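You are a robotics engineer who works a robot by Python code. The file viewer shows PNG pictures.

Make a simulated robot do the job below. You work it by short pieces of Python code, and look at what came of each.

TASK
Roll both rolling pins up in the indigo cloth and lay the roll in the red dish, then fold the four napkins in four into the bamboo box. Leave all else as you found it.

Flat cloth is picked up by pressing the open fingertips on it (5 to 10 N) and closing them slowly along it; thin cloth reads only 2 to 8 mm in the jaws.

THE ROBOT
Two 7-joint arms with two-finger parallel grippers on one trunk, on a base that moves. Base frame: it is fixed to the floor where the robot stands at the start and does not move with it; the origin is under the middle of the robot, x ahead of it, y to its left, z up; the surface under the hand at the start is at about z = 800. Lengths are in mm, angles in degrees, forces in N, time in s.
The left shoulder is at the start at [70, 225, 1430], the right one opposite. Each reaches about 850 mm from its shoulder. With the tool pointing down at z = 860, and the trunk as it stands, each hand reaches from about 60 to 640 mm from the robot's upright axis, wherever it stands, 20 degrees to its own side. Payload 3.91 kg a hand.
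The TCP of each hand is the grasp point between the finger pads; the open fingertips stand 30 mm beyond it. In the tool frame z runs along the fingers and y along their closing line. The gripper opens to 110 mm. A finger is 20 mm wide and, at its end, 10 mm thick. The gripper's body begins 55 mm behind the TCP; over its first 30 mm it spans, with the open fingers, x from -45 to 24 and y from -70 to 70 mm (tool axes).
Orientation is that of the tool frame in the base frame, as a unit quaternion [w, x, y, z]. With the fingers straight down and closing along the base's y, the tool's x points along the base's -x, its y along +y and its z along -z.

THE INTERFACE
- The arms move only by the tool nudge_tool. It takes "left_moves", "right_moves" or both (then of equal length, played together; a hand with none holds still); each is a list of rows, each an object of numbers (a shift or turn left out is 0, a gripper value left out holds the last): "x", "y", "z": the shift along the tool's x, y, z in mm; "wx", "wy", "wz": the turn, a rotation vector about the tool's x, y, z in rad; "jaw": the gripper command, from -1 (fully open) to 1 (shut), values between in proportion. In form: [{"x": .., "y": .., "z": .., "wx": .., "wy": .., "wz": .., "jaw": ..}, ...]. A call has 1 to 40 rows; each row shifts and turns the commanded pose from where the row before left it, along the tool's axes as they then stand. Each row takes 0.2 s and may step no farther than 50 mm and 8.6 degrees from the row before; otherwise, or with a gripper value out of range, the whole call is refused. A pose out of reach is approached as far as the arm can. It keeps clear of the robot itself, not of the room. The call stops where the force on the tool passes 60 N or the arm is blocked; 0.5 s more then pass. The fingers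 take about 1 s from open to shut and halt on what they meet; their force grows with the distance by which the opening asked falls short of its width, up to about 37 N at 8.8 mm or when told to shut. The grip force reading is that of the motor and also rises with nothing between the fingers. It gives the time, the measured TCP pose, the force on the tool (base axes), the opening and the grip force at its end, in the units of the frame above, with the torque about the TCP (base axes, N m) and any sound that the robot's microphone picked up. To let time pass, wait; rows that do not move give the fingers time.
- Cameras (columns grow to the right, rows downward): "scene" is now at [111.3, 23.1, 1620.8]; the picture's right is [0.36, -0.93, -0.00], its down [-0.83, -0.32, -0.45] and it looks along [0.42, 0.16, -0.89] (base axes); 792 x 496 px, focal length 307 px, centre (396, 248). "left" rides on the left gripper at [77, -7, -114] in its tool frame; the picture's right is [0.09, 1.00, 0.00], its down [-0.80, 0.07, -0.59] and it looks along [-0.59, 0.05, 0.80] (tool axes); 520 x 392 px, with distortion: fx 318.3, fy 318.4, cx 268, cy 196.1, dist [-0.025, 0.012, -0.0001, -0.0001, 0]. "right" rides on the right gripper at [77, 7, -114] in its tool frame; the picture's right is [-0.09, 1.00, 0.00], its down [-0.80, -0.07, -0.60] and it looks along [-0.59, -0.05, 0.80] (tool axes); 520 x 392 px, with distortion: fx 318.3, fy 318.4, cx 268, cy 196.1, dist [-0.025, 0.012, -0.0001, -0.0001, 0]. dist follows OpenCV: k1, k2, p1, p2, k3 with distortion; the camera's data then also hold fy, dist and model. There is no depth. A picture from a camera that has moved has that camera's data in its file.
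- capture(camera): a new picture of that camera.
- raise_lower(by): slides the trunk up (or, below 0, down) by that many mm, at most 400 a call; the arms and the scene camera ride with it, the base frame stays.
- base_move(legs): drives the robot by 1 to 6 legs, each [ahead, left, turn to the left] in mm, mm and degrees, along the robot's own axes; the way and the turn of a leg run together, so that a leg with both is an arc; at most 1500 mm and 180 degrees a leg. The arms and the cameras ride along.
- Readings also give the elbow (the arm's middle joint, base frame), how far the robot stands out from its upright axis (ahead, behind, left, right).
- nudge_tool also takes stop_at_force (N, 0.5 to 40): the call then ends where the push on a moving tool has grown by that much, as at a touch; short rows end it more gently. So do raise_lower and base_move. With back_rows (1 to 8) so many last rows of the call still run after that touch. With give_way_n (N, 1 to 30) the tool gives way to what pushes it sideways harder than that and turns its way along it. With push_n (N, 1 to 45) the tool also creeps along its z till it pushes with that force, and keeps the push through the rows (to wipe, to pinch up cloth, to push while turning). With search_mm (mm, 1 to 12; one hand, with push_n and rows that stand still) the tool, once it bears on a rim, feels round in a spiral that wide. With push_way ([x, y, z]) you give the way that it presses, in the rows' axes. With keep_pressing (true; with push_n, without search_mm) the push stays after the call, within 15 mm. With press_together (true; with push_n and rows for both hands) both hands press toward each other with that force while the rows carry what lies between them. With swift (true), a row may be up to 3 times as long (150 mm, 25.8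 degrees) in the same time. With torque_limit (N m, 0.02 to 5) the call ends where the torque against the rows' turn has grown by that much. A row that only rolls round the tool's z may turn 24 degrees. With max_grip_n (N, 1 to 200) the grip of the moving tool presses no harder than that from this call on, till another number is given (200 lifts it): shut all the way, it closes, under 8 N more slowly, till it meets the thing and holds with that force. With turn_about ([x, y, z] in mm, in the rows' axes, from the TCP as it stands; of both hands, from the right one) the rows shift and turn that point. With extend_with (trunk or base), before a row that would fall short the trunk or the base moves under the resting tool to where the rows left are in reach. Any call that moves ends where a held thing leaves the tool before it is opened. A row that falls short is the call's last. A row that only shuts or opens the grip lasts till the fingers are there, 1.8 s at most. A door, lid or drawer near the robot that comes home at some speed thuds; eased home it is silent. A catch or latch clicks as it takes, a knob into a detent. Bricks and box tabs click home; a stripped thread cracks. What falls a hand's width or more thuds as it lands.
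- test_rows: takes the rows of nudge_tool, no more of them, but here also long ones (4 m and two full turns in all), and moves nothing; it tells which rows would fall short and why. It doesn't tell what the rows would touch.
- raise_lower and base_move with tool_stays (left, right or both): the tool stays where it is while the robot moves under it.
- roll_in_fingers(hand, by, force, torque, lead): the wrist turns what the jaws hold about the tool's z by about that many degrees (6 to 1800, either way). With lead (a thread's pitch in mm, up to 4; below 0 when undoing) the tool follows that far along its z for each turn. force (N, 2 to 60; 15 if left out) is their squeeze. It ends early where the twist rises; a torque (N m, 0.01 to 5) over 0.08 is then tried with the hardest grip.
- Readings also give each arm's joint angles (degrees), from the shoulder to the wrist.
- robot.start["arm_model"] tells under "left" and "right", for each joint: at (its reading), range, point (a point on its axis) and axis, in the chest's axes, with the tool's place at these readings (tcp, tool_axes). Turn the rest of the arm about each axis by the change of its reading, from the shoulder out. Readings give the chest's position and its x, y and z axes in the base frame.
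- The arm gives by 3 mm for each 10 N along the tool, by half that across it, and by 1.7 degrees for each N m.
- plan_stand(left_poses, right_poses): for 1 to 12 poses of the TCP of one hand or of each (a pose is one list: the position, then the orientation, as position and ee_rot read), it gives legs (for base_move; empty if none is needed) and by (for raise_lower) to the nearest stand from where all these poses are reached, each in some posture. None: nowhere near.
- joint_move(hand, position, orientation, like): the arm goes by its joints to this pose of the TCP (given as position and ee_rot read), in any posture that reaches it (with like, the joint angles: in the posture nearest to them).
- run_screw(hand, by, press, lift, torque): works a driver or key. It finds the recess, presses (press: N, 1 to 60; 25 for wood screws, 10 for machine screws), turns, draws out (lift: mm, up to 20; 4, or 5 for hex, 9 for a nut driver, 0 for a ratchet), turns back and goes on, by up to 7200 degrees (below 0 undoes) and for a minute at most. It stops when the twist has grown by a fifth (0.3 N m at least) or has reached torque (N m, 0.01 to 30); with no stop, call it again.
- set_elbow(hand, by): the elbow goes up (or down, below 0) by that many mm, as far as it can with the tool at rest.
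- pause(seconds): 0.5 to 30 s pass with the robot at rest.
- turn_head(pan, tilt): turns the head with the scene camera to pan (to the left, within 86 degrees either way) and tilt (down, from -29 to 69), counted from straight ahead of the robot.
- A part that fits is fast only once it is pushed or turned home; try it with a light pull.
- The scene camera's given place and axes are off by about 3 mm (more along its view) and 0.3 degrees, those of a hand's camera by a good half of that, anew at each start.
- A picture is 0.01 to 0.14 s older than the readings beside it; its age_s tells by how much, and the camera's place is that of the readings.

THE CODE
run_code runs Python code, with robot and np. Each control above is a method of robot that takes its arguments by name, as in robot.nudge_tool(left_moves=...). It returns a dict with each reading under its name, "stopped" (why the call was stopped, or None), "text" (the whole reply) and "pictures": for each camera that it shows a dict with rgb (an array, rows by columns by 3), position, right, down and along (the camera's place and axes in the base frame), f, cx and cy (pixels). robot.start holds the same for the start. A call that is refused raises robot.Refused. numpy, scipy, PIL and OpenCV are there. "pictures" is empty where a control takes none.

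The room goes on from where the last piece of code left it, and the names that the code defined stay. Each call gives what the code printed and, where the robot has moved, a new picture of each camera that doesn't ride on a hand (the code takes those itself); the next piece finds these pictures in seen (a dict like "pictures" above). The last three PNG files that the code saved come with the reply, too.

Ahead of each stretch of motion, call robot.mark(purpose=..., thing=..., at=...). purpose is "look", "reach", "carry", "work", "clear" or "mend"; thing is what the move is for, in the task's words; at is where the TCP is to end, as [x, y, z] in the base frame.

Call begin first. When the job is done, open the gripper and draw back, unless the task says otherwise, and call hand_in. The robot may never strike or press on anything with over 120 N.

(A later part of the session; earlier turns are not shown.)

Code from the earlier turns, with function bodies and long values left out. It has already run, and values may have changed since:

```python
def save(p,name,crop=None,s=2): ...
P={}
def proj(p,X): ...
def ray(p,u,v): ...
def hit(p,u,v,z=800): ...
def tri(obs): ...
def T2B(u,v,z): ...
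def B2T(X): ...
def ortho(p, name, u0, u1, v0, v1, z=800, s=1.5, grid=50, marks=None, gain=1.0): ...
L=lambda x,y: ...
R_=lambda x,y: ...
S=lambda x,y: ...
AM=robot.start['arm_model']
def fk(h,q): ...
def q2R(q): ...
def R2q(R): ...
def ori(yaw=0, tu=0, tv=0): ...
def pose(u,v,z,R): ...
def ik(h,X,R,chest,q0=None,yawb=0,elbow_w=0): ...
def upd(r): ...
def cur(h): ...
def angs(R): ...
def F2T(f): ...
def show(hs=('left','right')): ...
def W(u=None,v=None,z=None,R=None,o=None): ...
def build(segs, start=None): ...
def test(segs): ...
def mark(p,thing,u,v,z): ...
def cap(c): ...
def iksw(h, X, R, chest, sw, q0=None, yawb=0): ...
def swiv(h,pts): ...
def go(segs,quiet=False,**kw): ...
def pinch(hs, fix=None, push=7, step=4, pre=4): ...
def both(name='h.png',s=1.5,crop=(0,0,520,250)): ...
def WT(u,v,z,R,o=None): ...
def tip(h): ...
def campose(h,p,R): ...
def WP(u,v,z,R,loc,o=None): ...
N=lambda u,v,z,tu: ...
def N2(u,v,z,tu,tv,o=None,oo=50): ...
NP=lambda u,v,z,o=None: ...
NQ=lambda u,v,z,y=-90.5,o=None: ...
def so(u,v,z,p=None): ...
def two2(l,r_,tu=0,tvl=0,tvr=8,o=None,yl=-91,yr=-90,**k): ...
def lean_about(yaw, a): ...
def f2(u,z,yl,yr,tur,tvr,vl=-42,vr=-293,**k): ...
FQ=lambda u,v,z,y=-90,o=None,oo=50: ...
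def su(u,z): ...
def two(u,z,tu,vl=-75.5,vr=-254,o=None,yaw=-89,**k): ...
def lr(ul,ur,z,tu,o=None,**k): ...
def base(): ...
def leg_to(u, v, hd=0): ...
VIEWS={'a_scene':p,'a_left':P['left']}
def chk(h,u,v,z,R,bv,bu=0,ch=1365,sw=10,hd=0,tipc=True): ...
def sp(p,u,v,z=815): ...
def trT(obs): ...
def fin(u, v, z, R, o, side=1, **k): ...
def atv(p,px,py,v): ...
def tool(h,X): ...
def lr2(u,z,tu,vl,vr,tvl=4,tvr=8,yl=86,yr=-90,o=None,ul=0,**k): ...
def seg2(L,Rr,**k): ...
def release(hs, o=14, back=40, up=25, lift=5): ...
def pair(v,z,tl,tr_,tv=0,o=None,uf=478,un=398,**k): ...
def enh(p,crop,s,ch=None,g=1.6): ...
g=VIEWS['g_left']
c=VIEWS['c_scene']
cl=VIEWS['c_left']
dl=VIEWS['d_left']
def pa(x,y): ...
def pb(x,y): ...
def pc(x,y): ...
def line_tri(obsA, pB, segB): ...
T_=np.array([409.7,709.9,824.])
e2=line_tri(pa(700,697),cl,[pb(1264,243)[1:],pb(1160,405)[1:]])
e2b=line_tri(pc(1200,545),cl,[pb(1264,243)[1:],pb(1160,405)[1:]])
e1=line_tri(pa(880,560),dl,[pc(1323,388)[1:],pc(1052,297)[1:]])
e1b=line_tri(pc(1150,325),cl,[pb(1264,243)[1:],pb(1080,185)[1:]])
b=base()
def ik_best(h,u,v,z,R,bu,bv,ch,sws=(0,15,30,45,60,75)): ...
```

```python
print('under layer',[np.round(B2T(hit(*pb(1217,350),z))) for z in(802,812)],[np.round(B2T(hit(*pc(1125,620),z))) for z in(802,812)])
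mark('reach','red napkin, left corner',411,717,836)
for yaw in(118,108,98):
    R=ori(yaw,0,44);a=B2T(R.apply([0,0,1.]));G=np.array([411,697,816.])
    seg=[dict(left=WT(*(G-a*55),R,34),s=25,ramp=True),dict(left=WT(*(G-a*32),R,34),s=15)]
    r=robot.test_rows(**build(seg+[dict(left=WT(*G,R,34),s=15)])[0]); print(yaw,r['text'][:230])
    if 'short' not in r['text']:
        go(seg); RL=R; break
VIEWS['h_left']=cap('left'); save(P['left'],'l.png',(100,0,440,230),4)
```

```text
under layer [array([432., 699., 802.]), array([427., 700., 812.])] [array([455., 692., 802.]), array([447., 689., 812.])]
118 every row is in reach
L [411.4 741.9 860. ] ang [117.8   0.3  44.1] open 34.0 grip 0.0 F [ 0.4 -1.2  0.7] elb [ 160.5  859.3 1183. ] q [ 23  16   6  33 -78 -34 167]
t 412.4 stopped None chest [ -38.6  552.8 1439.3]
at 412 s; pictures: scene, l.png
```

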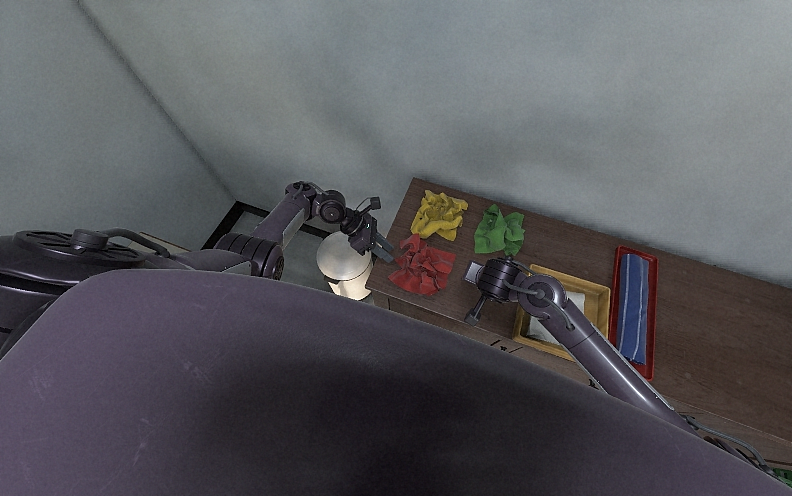

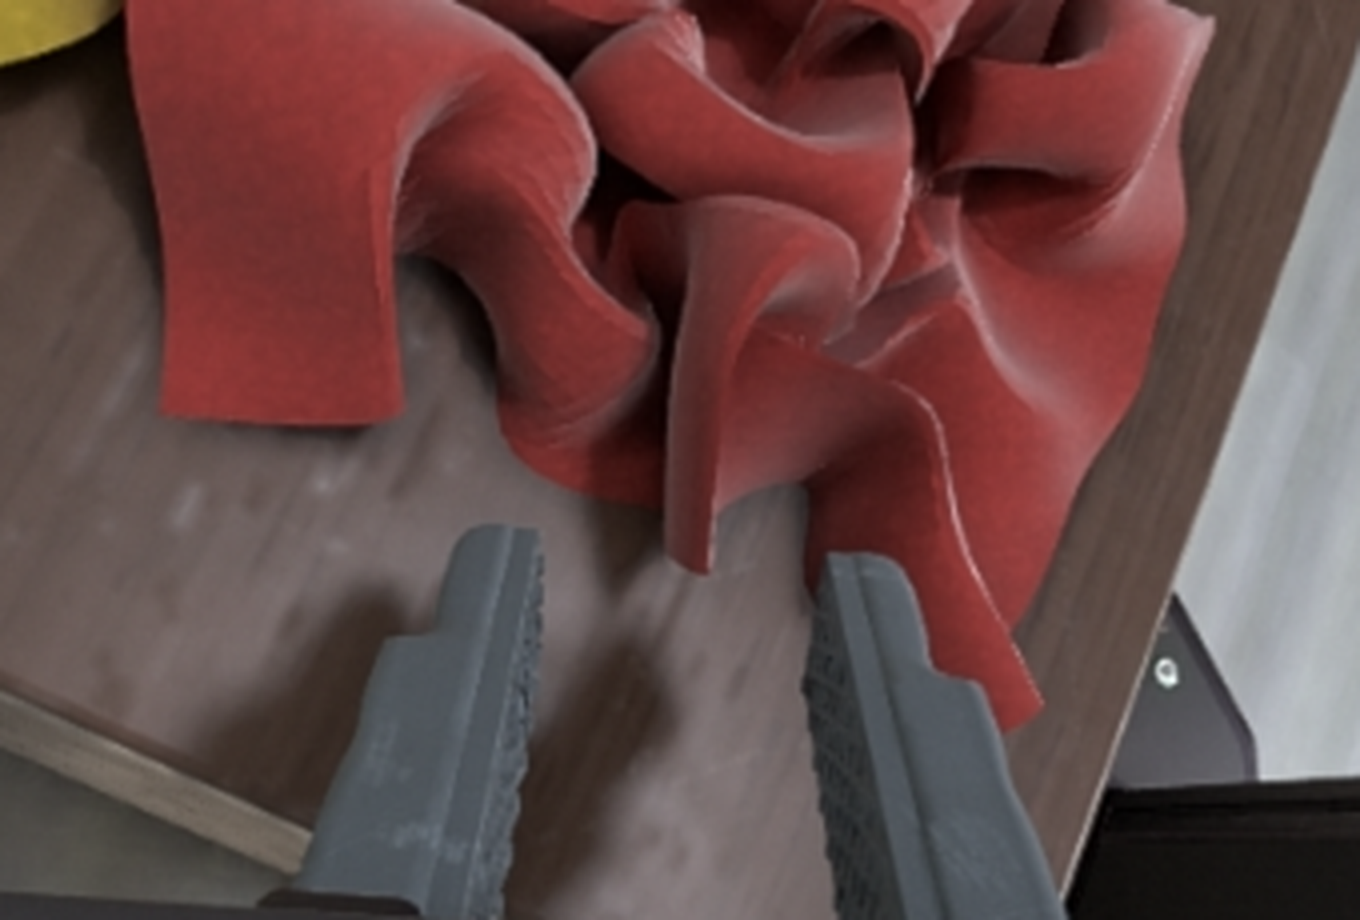

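```python
h=VIEWS['h_left']
def ph(x,y): return (h,100+x/4,y/4)
print('R4',trT([ph(163,414),pa(495,805)]),'fold',trT([ph(403,412),pa(587,728)]))
print('left end',[np.round(B2T(hit(*ph(x,y),800)),1) for x,y in((0,688),(310,828))],[np.round(B2T(hit(g,x/3,y/3,800)),1) for x,y in((120,596),(700,546),(1190,497))])
ortho(h,'o.png',400,540,640,780,810,6,20,gain=1.4)
```

```text
R4 (array([479. , 720.3, 800. ]), [array([-0.2, -0.4]), array([0.3, 0.1])]) fold (array([451.3, 705.7, 809.1]), [array([-0.4, -0.9]), array([0.7, 0.2])])
left end [array([480. , 763.9, 800. ]), array([436.2, 763.7, 800. ])] [array([717.6, 761.3, 800. ]), array([452.1, 762.6, 800. ]), array([310.2, 761. , 800. ])]
at 412 s; pictures: o.png
```

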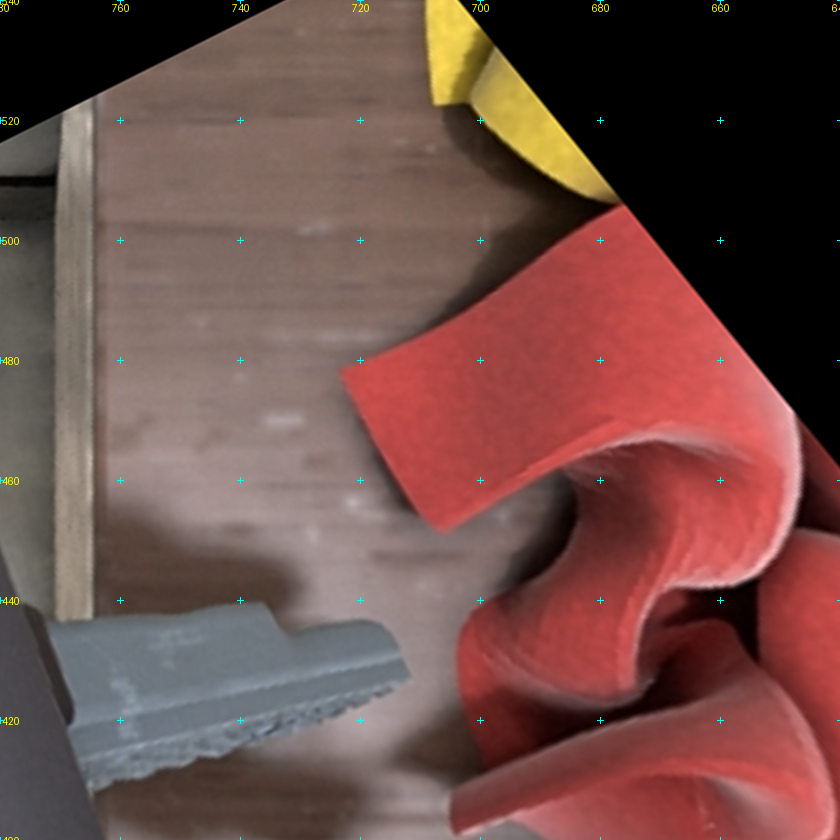

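```python
mark('work','red napkin, far left corner',462,757,831)
seg=[dict(left=WT(440,725,870,ori(60,-3,22),10),s=30,ramp=True),dict(left=WT(480,692,850,ori(8,0,3),0),s=30),dict(left=WT(481,688,806,ori(0,0,0),0),s=15)]
R=ori(0,-12,45)
nxt=[dict(left=WT(462,757,801,ori(0,0,0),0),s=15),dict(left=fin(462,780,822,R,32,-1),n=6),dict(left=fin(462,762.5,804.5,R,32,-1),n=2)]
r=robot.test_rows(**build(seg+nxt)[0]); print(r['text'][:400],len(build(seg+nxt)[0]['left_moves']))
if 'short' not in r['text']:
    go(seg)
    go([dict(left=W(n=2) if False else W(),n=2),dict(left=W(462,757),s=9)],push_n=4)
    cap('left'); save(P['left'],'l.png',(100,0,440,230),4)
```

```text
every row is in reach 31
L [480.6 687.9 836.6] ang [ 0.4 -0.2 -0.1] open 0.0 grip 28.3 F [-0.4 -0.  -0.6] elb [ 225.7  812.  1217. ] q [ 39  10 -48  36 -52 -46  81]
t 416.5 stopped None chest [ -38.2  552.4 1439.3]
L [463.3 756.1 831.6] ang [ 0.4 -0.4  0.2] open 0.0 grip 28.7 F [ 1.5 -1.7  4. ] elb [ 202.6  862.5 1211. ] q [ 35  19 -46  45 -54 -43  80]
t 419.0 stopped None chest [ -38.8  552.5 1439.3]
at 419 s; pictures: scene, l.png
```

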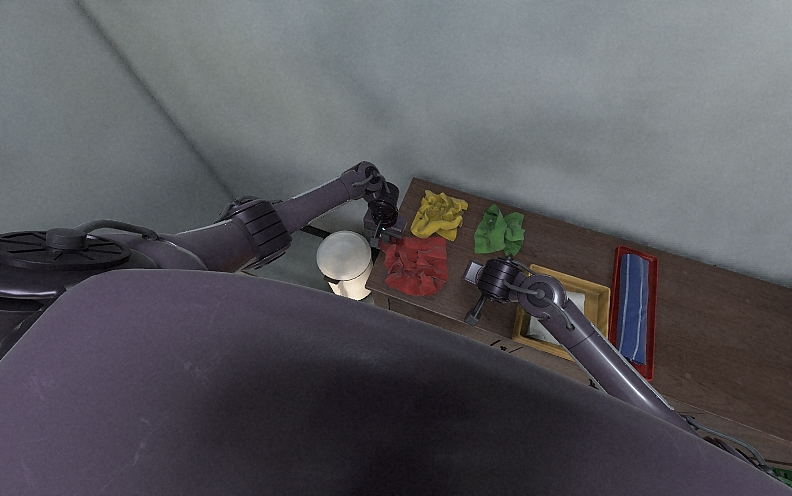

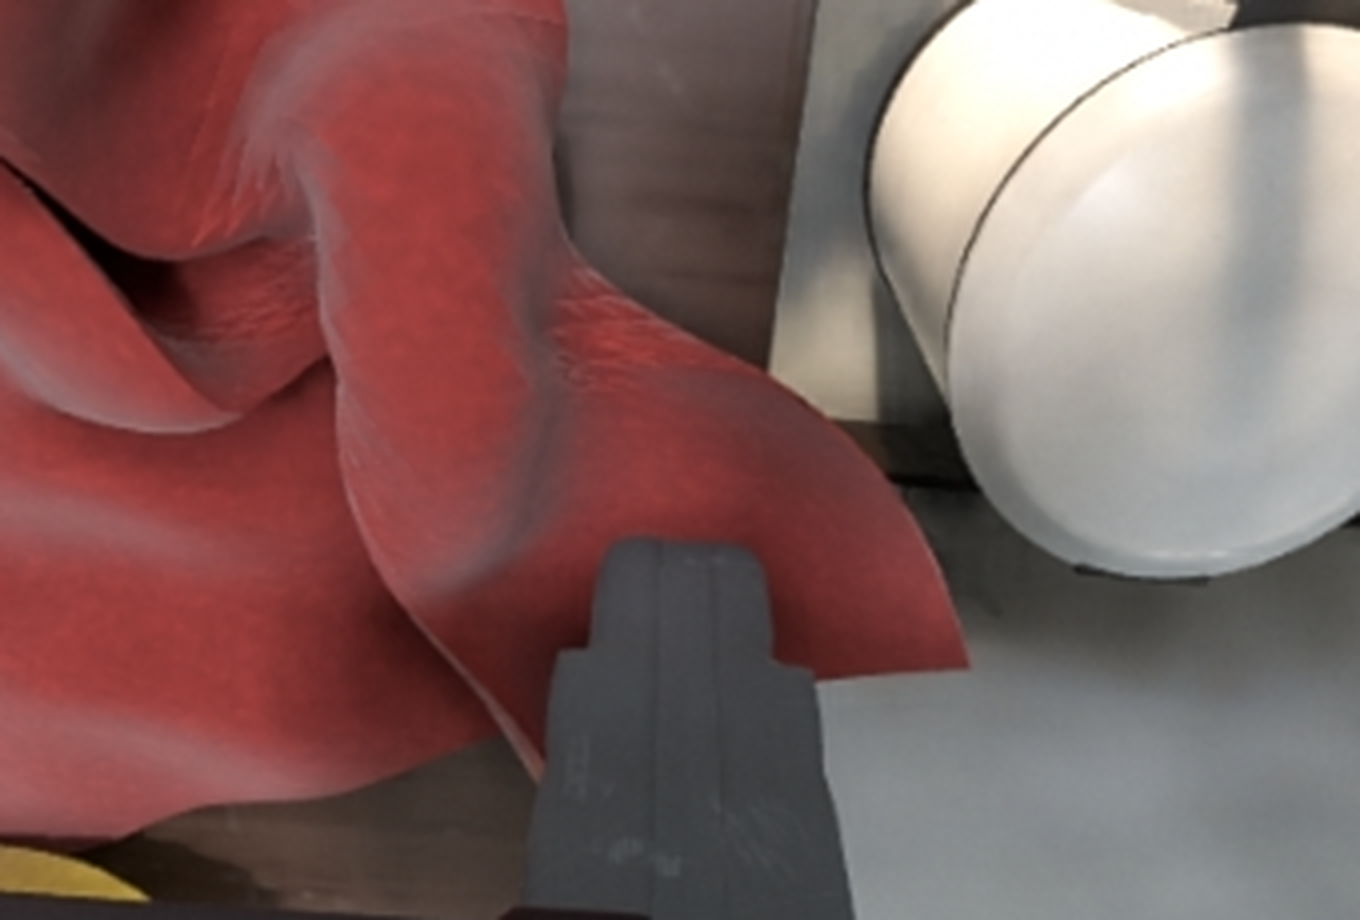

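```python
p=P['left']
print([np.round(B2T(hit(p,100+970/4,666/4,z)),1) for z in(802,795)])
mark('reach','red napkin, far left corner',462,785,826)
R=ori(12,-10,47)
seg=[dict(left=WT(463,760,820,ori(2,-1,5),10),n=1),dict(left=fin(464,772,830,ori(8,-6,27),36,-1),n=3,ramp=True),dict(left=fin(465,779,821,R,36,-1),n=3)]
r=robot.test_rows(**build(seg+[dict(left=fin(465,762.5,804.5,R,36,-1),n=2)])[0]); print(r['text'][:400])
if 'short' not in r['text']:
    go(seg); RL=R
    cap('left'); save(P['left'],'l.png',(100,0,440,230),4)
```

```text
[array([470.1, 795.2, 802. ]), array([474.2, 797.5, 795. ])]
every row is in reach
L [457.3 814.7 825.2] ang [ 11.9 -12.5  47.2] open 35.6 grip 0.1 F [-0.6 -2.1 -0.3] elb [ 223.5  866.1 1230. ] q [ 43  21 -95  11 -31  58 105]
t 421.8 stopped None chest [ -38.2  553.2 1439.4]
at 422 s; pictures: scene, l.png
```

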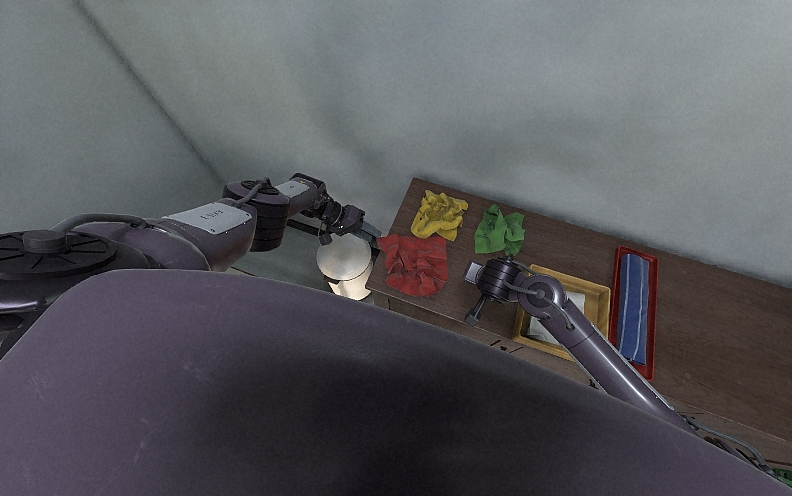

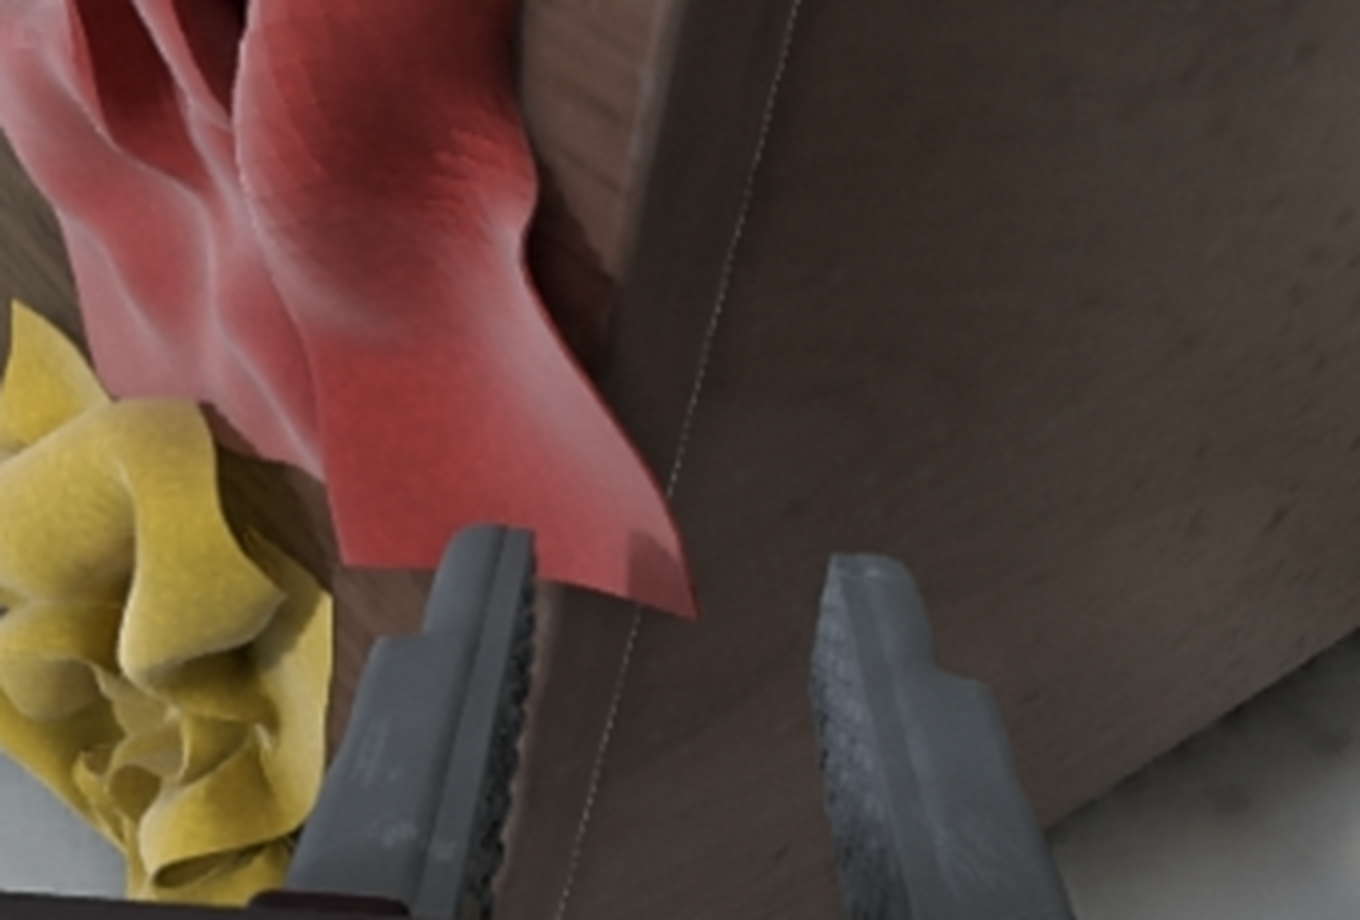

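```python
p=P['left'];s=cap('scene')
for z in(805,800,795,790): 
    X=hit(p,100+697/4,618/4,z); print(z,np.round(B2T(X),1),np.round(proj(s,X),1))
save(s,'s.png',(360,220,400,250),25)
```

```text
805 [461.4 797.7 805. ] [374.  238.3]
800 [466.1 793.8 800. ] [375.9 238.2]
795 [470.7 789.9 795. ] [377.7 238.1]
790 [475.4 786.  790. ] [379.5 238. ]
at 422 s; pictures: s.png
```

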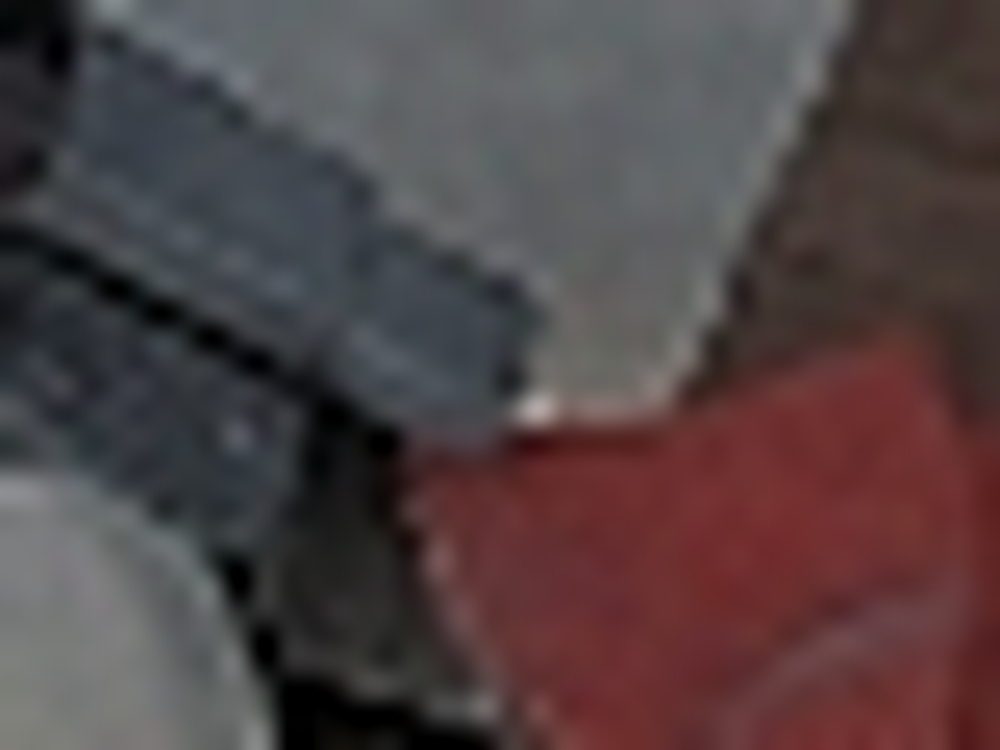

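```python
R=RL
seg=[dict(left=fin(467,768,804,R,36,-1),n=2)]+[dict(left=fin(467,768,z,R,o,-1),n=1) for o,z in((27,804),(18,804.5),(9,805),(0,806))]+[dict(left=W(o=0),n=2)]
r=robot.test_rows(**build(seg)[0]); print(r['text'][:400])
if 'short' not in r['text']:
    go(seg)
    cap('left'); save(P['left'],'l.png',(100,0,440,230),3)
    p=cap('scene'); ortho(p,'o.png',300,600,480,830,810,3,50,gain=1.5)
```

```text
every row is in reach
L [461.5 789.1 826.9] ang [ 12.2 -13.2  47.4] open 2.0 grip 14.5 F [ 0.2 -1.7  3.9] elb [ 216.4  896.7 1239. ] q [ 44  27 -95  26 -24  50 113]
t 423.4 stopped None chest [ -38.3  553.4 1439.8]
at 424 s; pictures: scene, l.png, o.png
```

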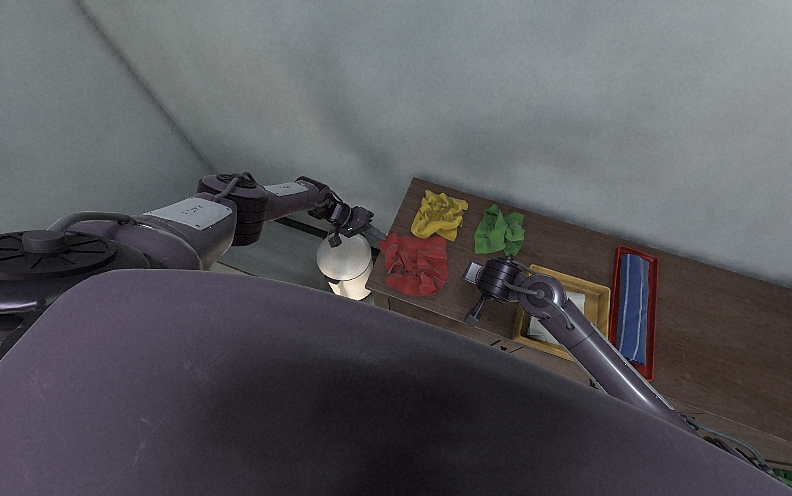

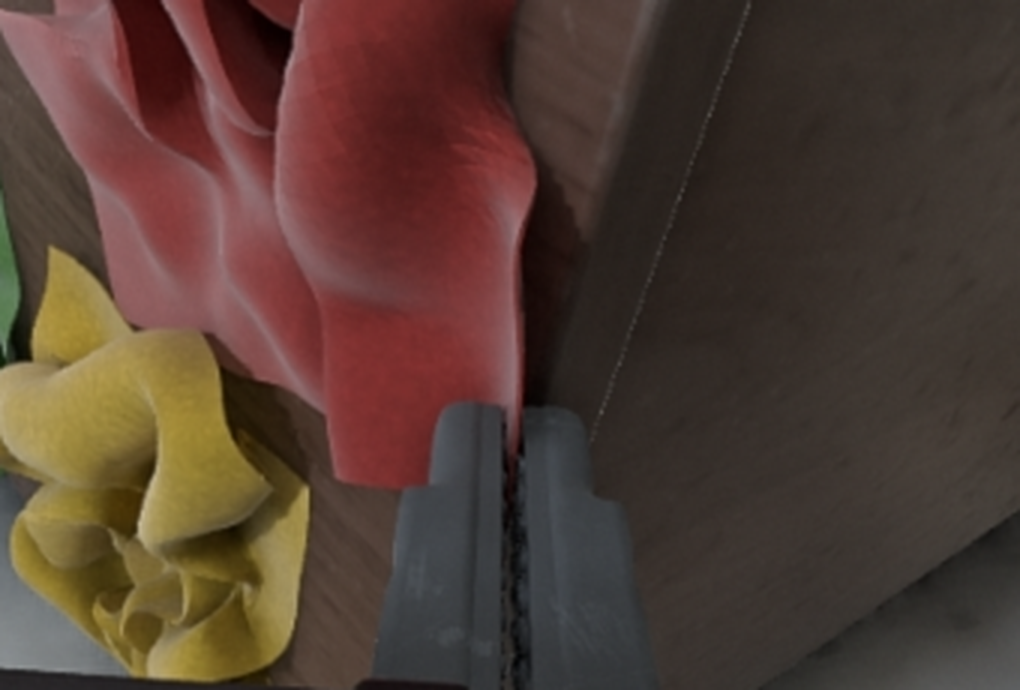

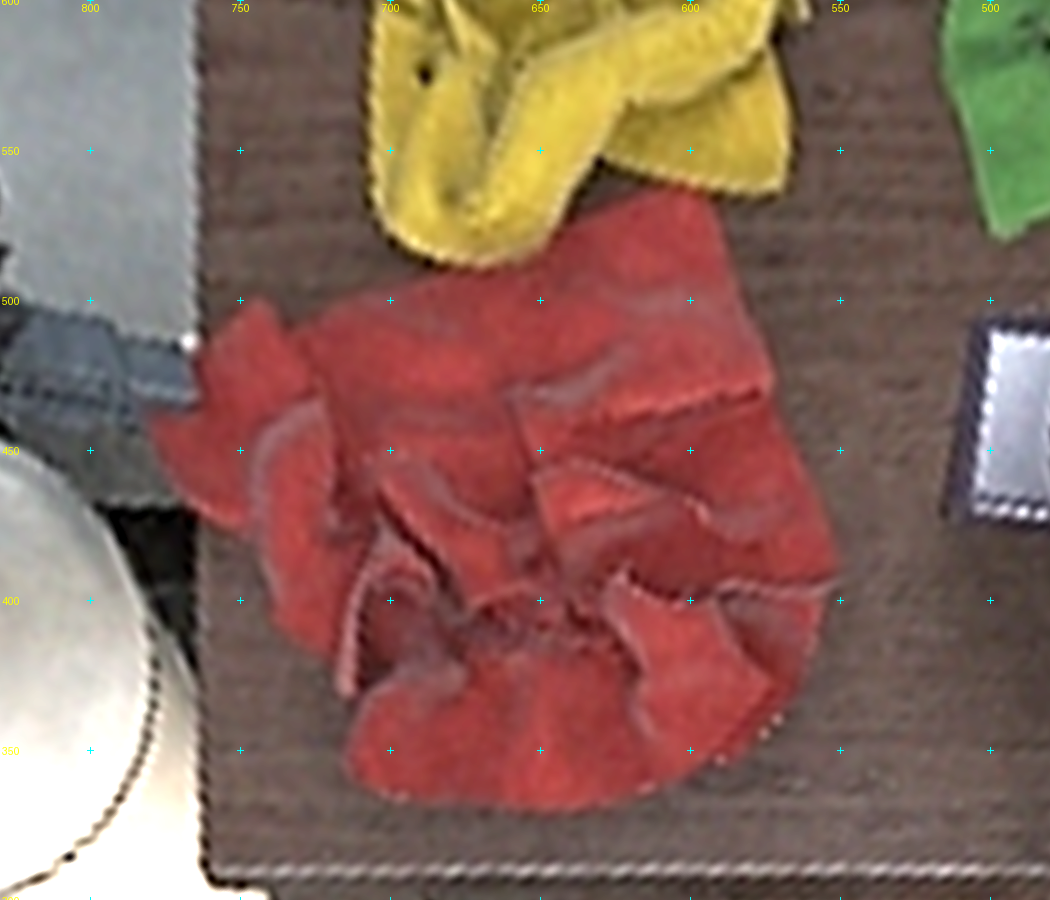

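```python
mark('work','red napkin, spread it',440,660,1110)
seg=[seg2((466,762,850,0,-16,40),(405,467,900,10,-22,-5),s=25),
     seg2((462,735,940,-30,-26,26),(410,470,895,40,-20,-18),s=30),
     seg2((456,695,1030,-62,-38,12),(415,478,885,68,-17,-32),s=30),
     seg2((450,662,1092,-88,-48,3),(420,490,875,88,-15,-42),s=25)]
r=robot.test_rows(**build(seg)[0]); print(r['text'][:600])
if 'short' not in r['text']:
    go(seg)
    VIEWS['i_left']=cap('left');VIEWS['i_right']=cap('right');VIEWS['i_scene']=cap('scene')
    both('h.png',1.5,(0,0,520,300)); save(P['scene'],'s.png',(330,170,520,330),6)
```

```text
every row is in reach
L [ 428.1  663.3 1110.9] ang [-88.1 -48.    4. ] open 1.7 grip 13.8 F [ 1.3 -0.7  0.6] elb [ 217.6  995.8 1359. ] q [ 68  50 -99 125 -33 -66  40]
R [412.4 469.4 895.9] ang [ 88.  -18.6 -43. ] open 33.0 grip 0.1 F [ 0.1 -0.5 -1.3] elb [ 153.7  144.8 1237. ] q [ 31  41 -72  80 -27   2  13]
t 428.5 stopped None chest [ -38.3  552.3 1439.1]
at 429 s; pictures: scene, h.png, s.png
```

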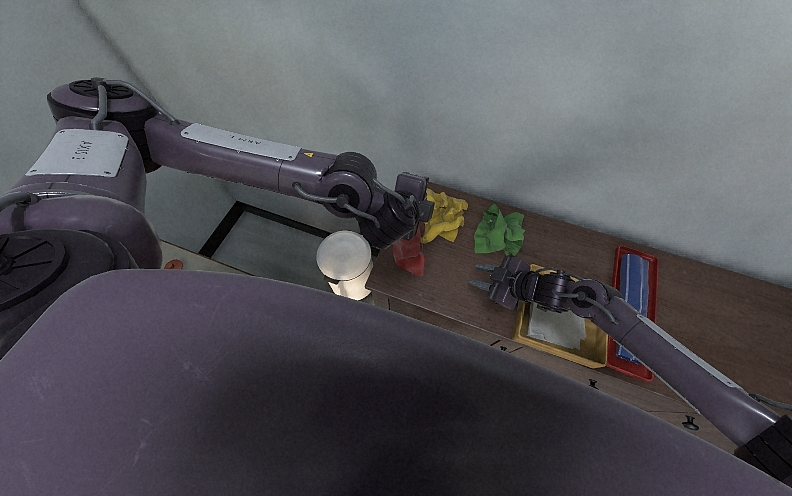

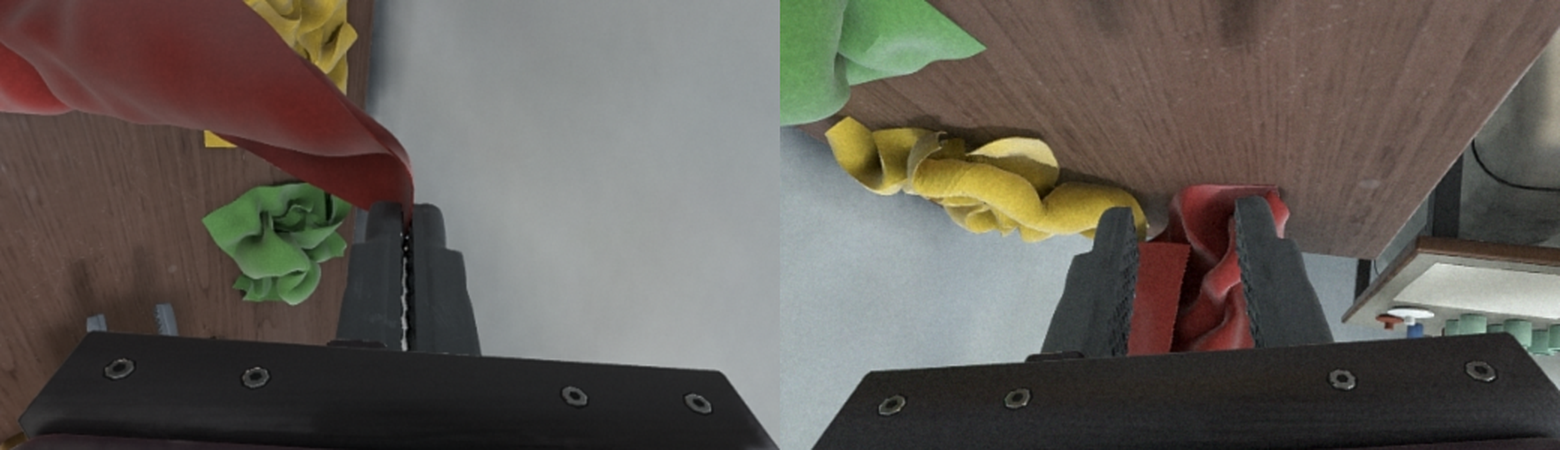

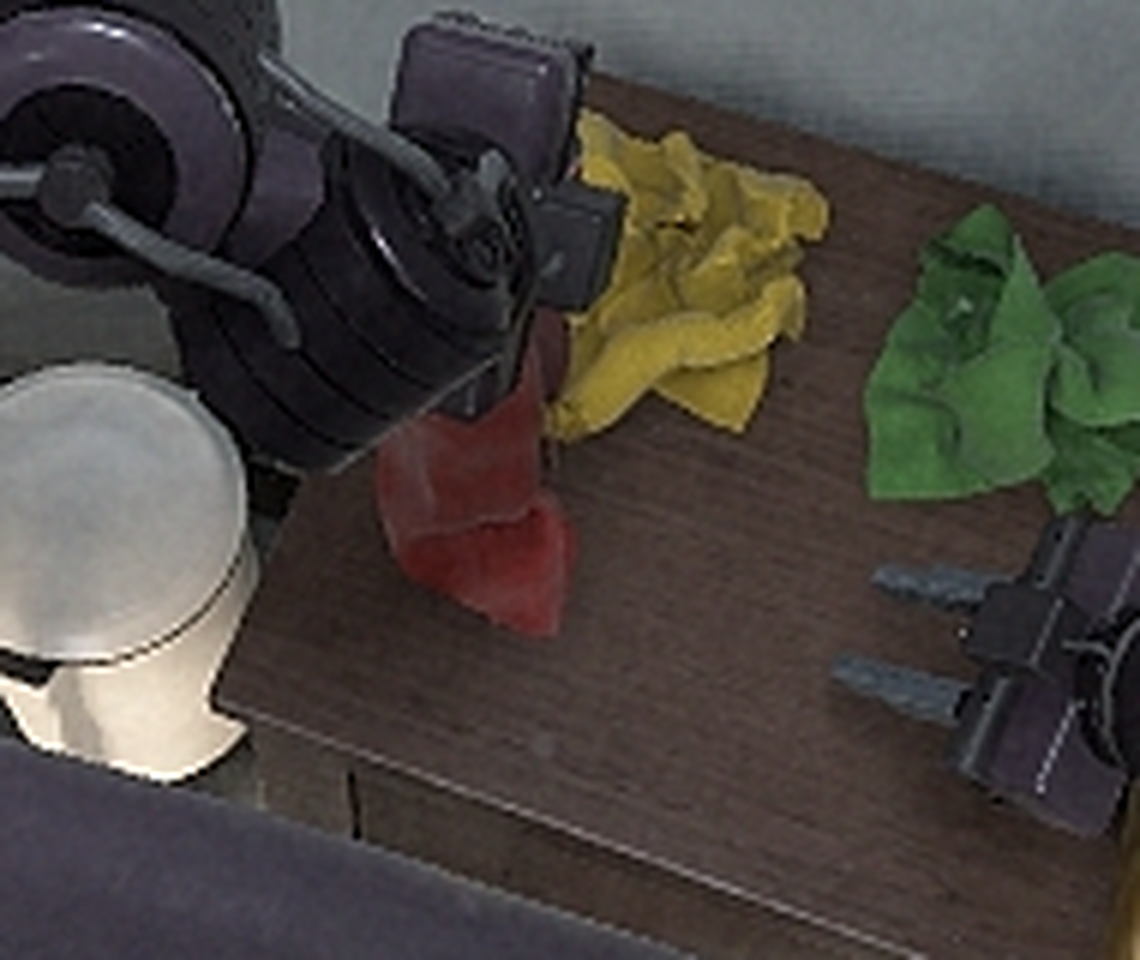

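```python
ir=VIEWS['i_right'];il=VIEWS['i_left'];isc=VIEWS['i_scene']
enh(ir,(200,100,380,245),7,g=1.6).save('a.png')
enh(il,(0,0,300,160),4.5,g=1.8).save('b.png')
enh(isc,(385,210,440,285),14,g=1.7).save('c.png')
for v in(600,620,640,660):
    X=atv(ir,1188/1.5-520,243/1.5,v); print(X,np.round((proj(isc,T2B(*X))-[385,210])*14),np.round(proj(il,T2B(*X))*4.5))
```

```text
[441.9 600.  848.7] [705. 682.] [316. 437.]
[446.3 620.  843. ] [614. 643.] [303. 332.]
[450.8 640.  837.3] [525. 604.] [290. 221.]
[455.3 660.  831.5] [438. 567.] [276. 106.]
at 429 s; pictures: a.png, b.png, c.png
```

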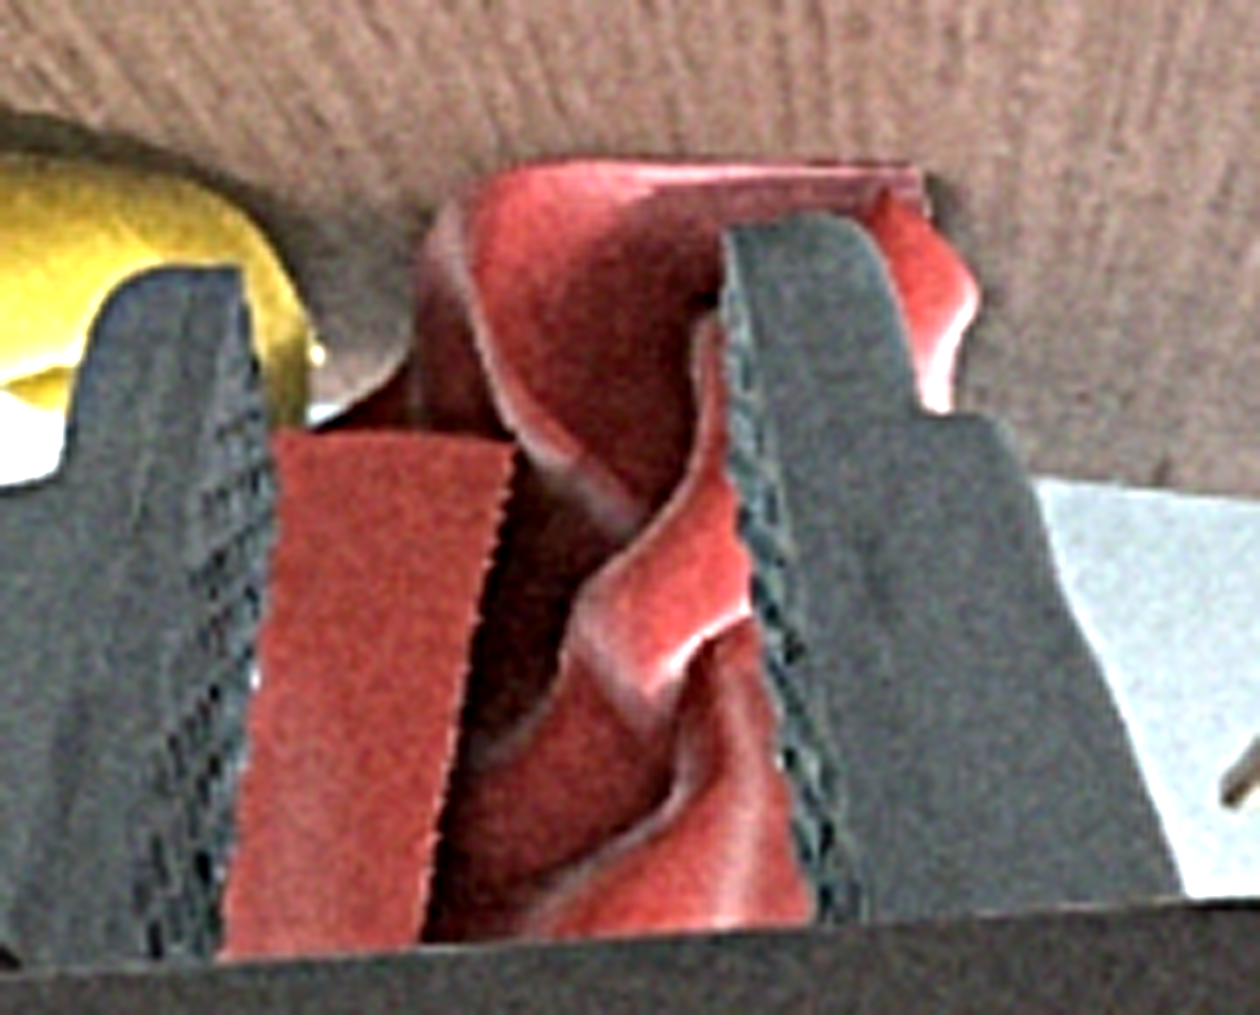

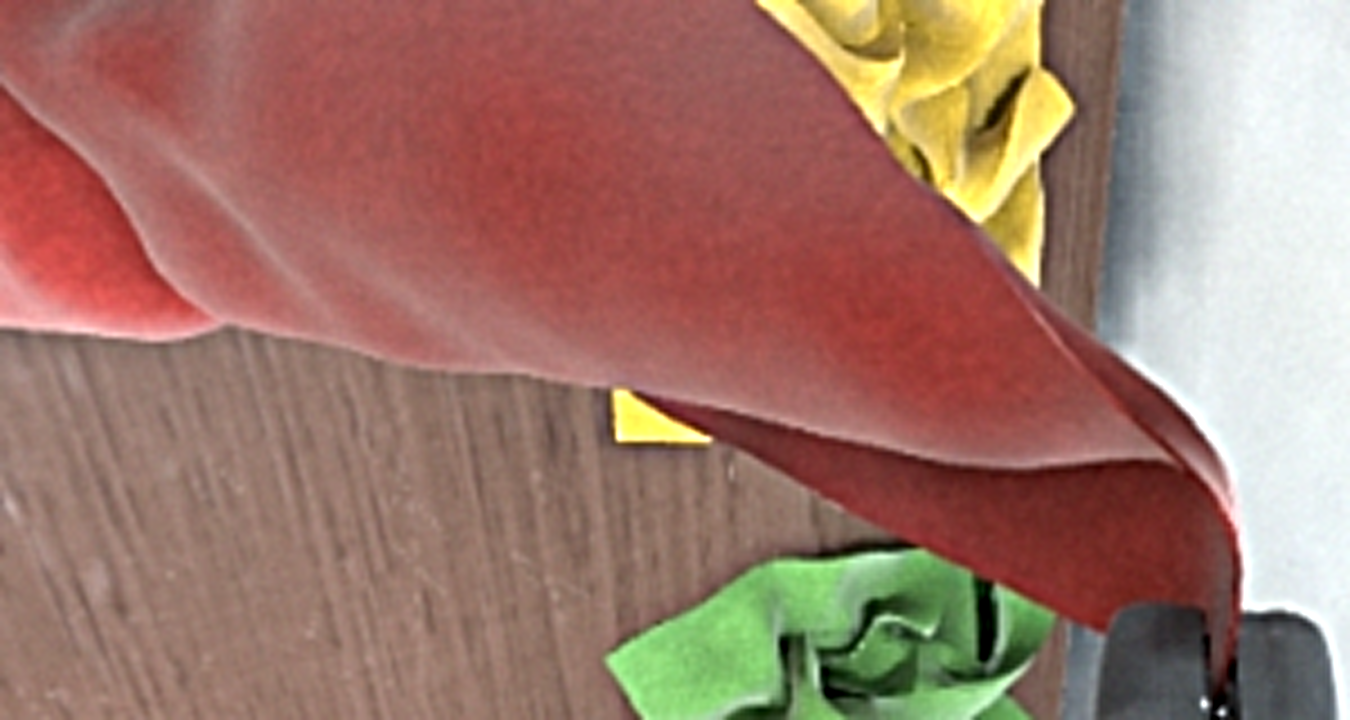

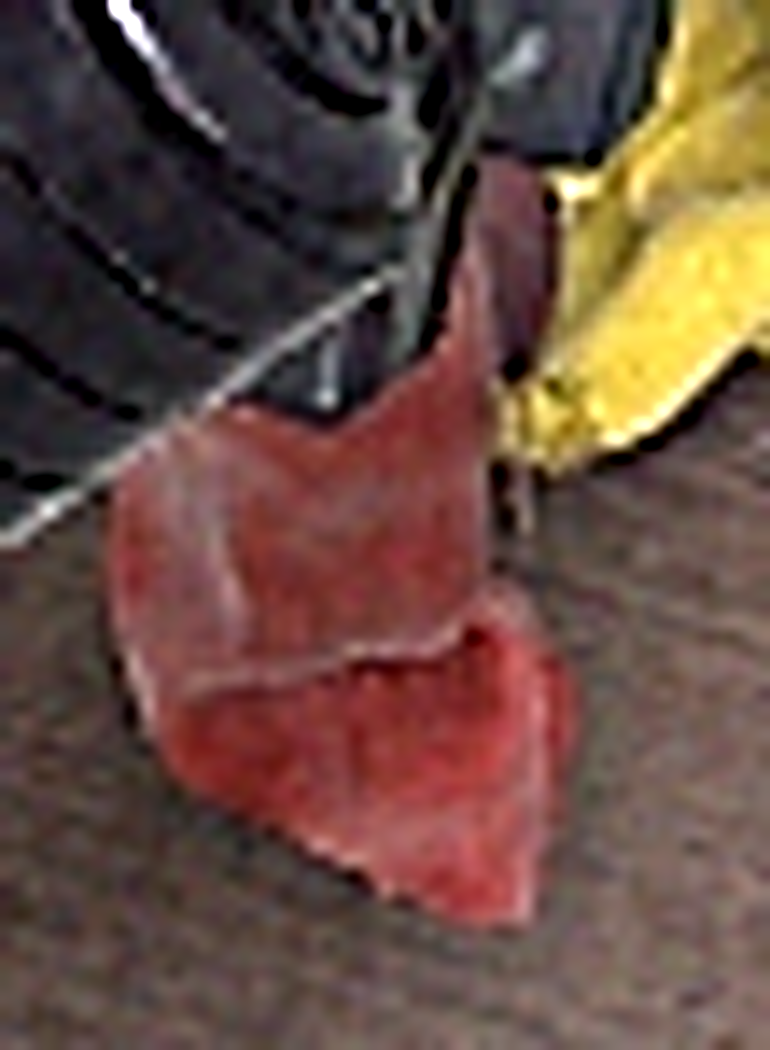

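```python
mark('reach','red napkin, second corner',455,643,858)
R=lean_about(48,50)
seg=[dict(right=fin(438,590,846,R,40,1),s=25,ramp=True)]
r=robot.test_rows(**build(seg+[dict(right=fin(443,668,840,R,40,1),s=25),dict(right=fin(458,672,840,R,40,1),s=25)])[0]); print(r['text'][:600])
if 'short' not in r['text']:
    go(seg); RR=R
    VIEWS['j_right']=cap('right'); enh(P['right'],(130,20,430,235),5,g=1.5).save('a.png')
```

```text
every row is in reach
R [437.7 560.1 865.4] ang [ 48.2 -38.4 -41.4] open 38.9 grip 0.0 F [ 0.2  1.  -0.6] elb [ 126.7  226.4 1175. ] q [ 19  23 -64  71  -7 -10  31]
t 431.1 stopped None chest [ -38.6  553.2 1439.5]
at 431 s; pictures: scene, a.png
```

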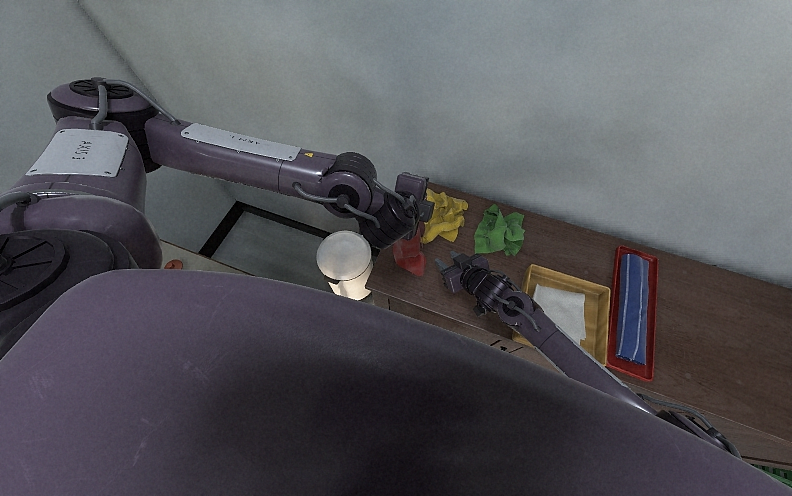

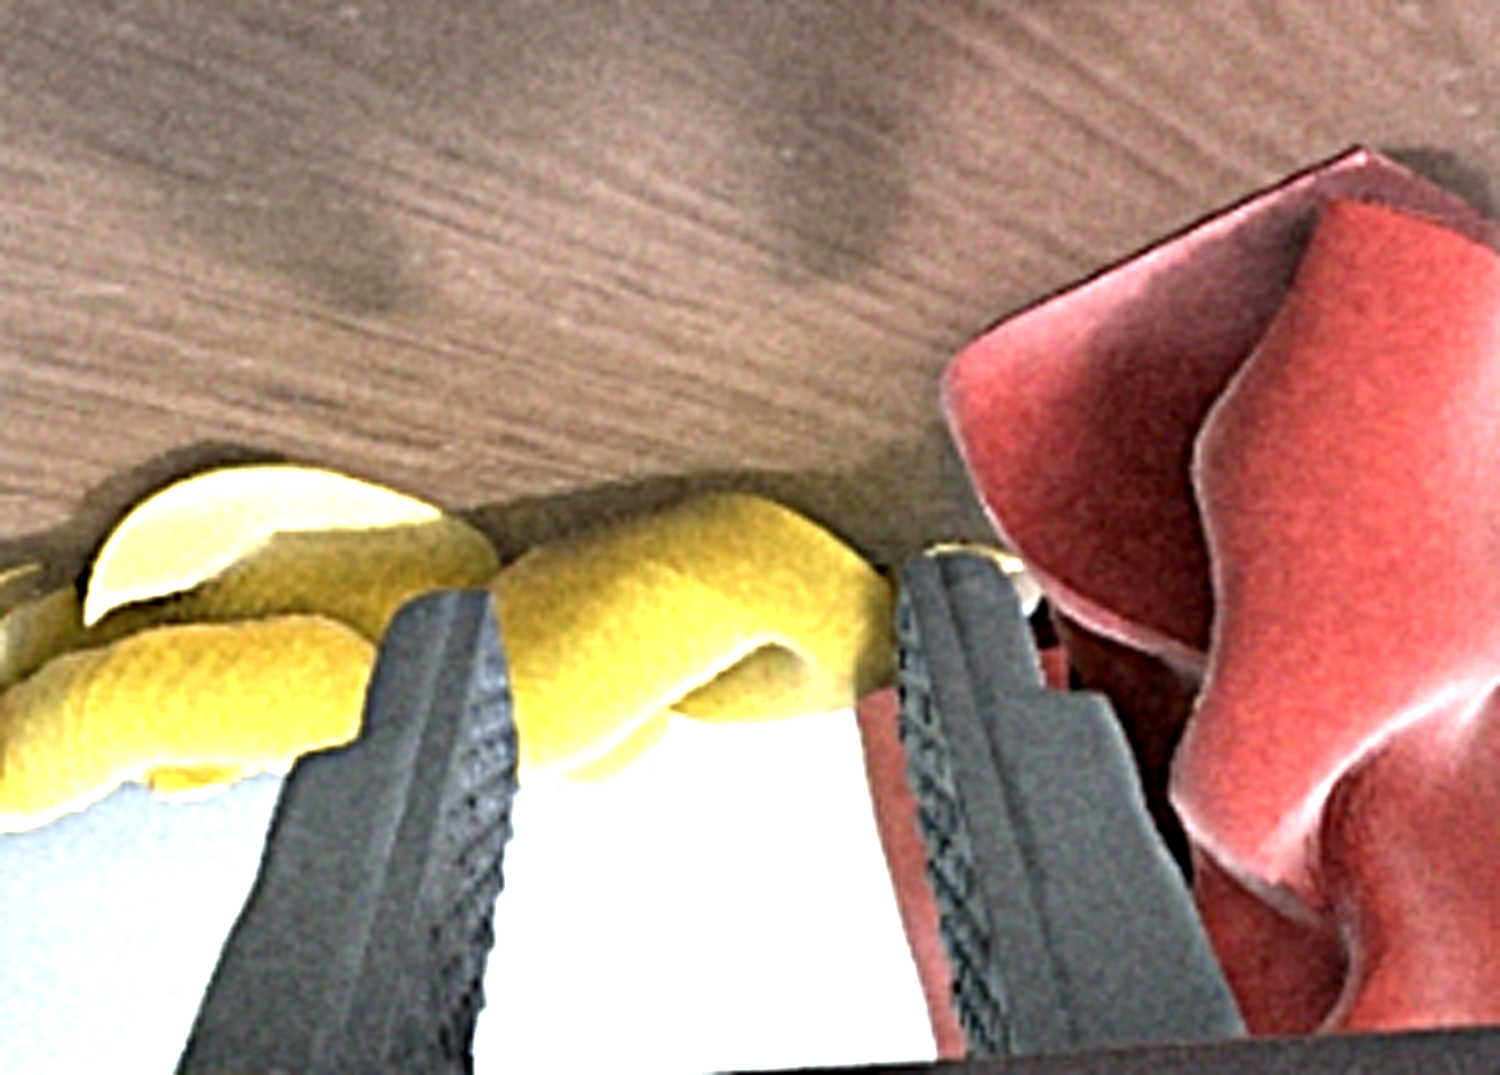

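```python
jr=VIEWS['j_right']
def pi_(x,y): return (ir,200+x/7,100+y/7)
def pj(x,y): return (jr,130+x/5,20+y/5)
print('B',trT([pi_(515,440),pj(1066,648)]))
print('wall',trT([pi_(575,612),pj(1172,800)]),trT([pi_(700,340),pj(1195,460)]),trT([pi_(655,700),pj(1285,885)]))
print('flap bottom',np.round(line_tri(pj(860,697),ir,[pi_(515,440)[1:],pi_(275,430)[1:]])),np.round(line_tri(pi_(280,430),jr,[pj(1066,648)[1:],pj(857,697)[1:]])))
print('ridge',trT([pi_(500,415),pj(1045,590)]),trT([pi_(620,525),pj(1200,665)]))
print(tip('right'),B2T(jr['position']))
```

```text
B (array([449.2, 641.5, 838.7]), [array([0. , 1.1]), array([-0.6, -1.6])])
wall (array([437.5, 644.6, 860.9]), [array([-0. , -0.1]), array([0. , 0.1])]) (array([423.4, 629.9, 824.2]), [array([-0. ,  0.2]), array([-0.1, -0.3])]) (array([424.2, 644.8, 872.4]), [array([0. , 0.3]), array([-0.3, -0.4])])
flap bottom [465. 619. 845.] [482. 632. 842.]
ridge (array([453.1, 645.1, 831.8]), [array([ 0. , -1.1]), array([0.5, 1.7])]) (array([433.8, 648.4, 845.4]), [array([-0.1, -1.3]), array([0.7, 1.9])])
[453.  577.2 846.1] [341.4 462.8 879.9]
at 431 s; pictures: none, as the robot has not moved
```

```python
mark('work','red napkin, spread it',455,620,1112)
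seg=[dict(left=WT(478,622,1094,ori(-88,-48,3)),s=13)]
r=robot.test_rows(**build(seg)[0]); print(r['text'][:300])
if 'short' not in r['text']:
    go(seg)
    VIEWS['k_right']=cap('right'); enh(P['right'],(130,20,430,235),5,g=1.4).save('a.png')
    VIEWS['k_scene']=cap('scene'); enh(P['scene'],(385,190,470,290),10,g=1.7).save('c.png')
    VIEWS['k_left']=cap('left'); enh(P['left'],(0,0,300,160),4.5,g=1.6).save('b.png')
```

```text
every row is in reach
L [ 455.3  622.5 1113.3] ang [-88.2 -47.9   4.1] open 1.7 grip 14.5 F [ 0.6 -0.7  0.1] elb [ 243.4  956.1 1332. ] q [ 64  40 -90 117 -44 -68  46]
t 432.4 stopped None chest [ -38.   552.3 1439.4]
at 435 s; pictures: scene, a.png, c.png, b.png
```

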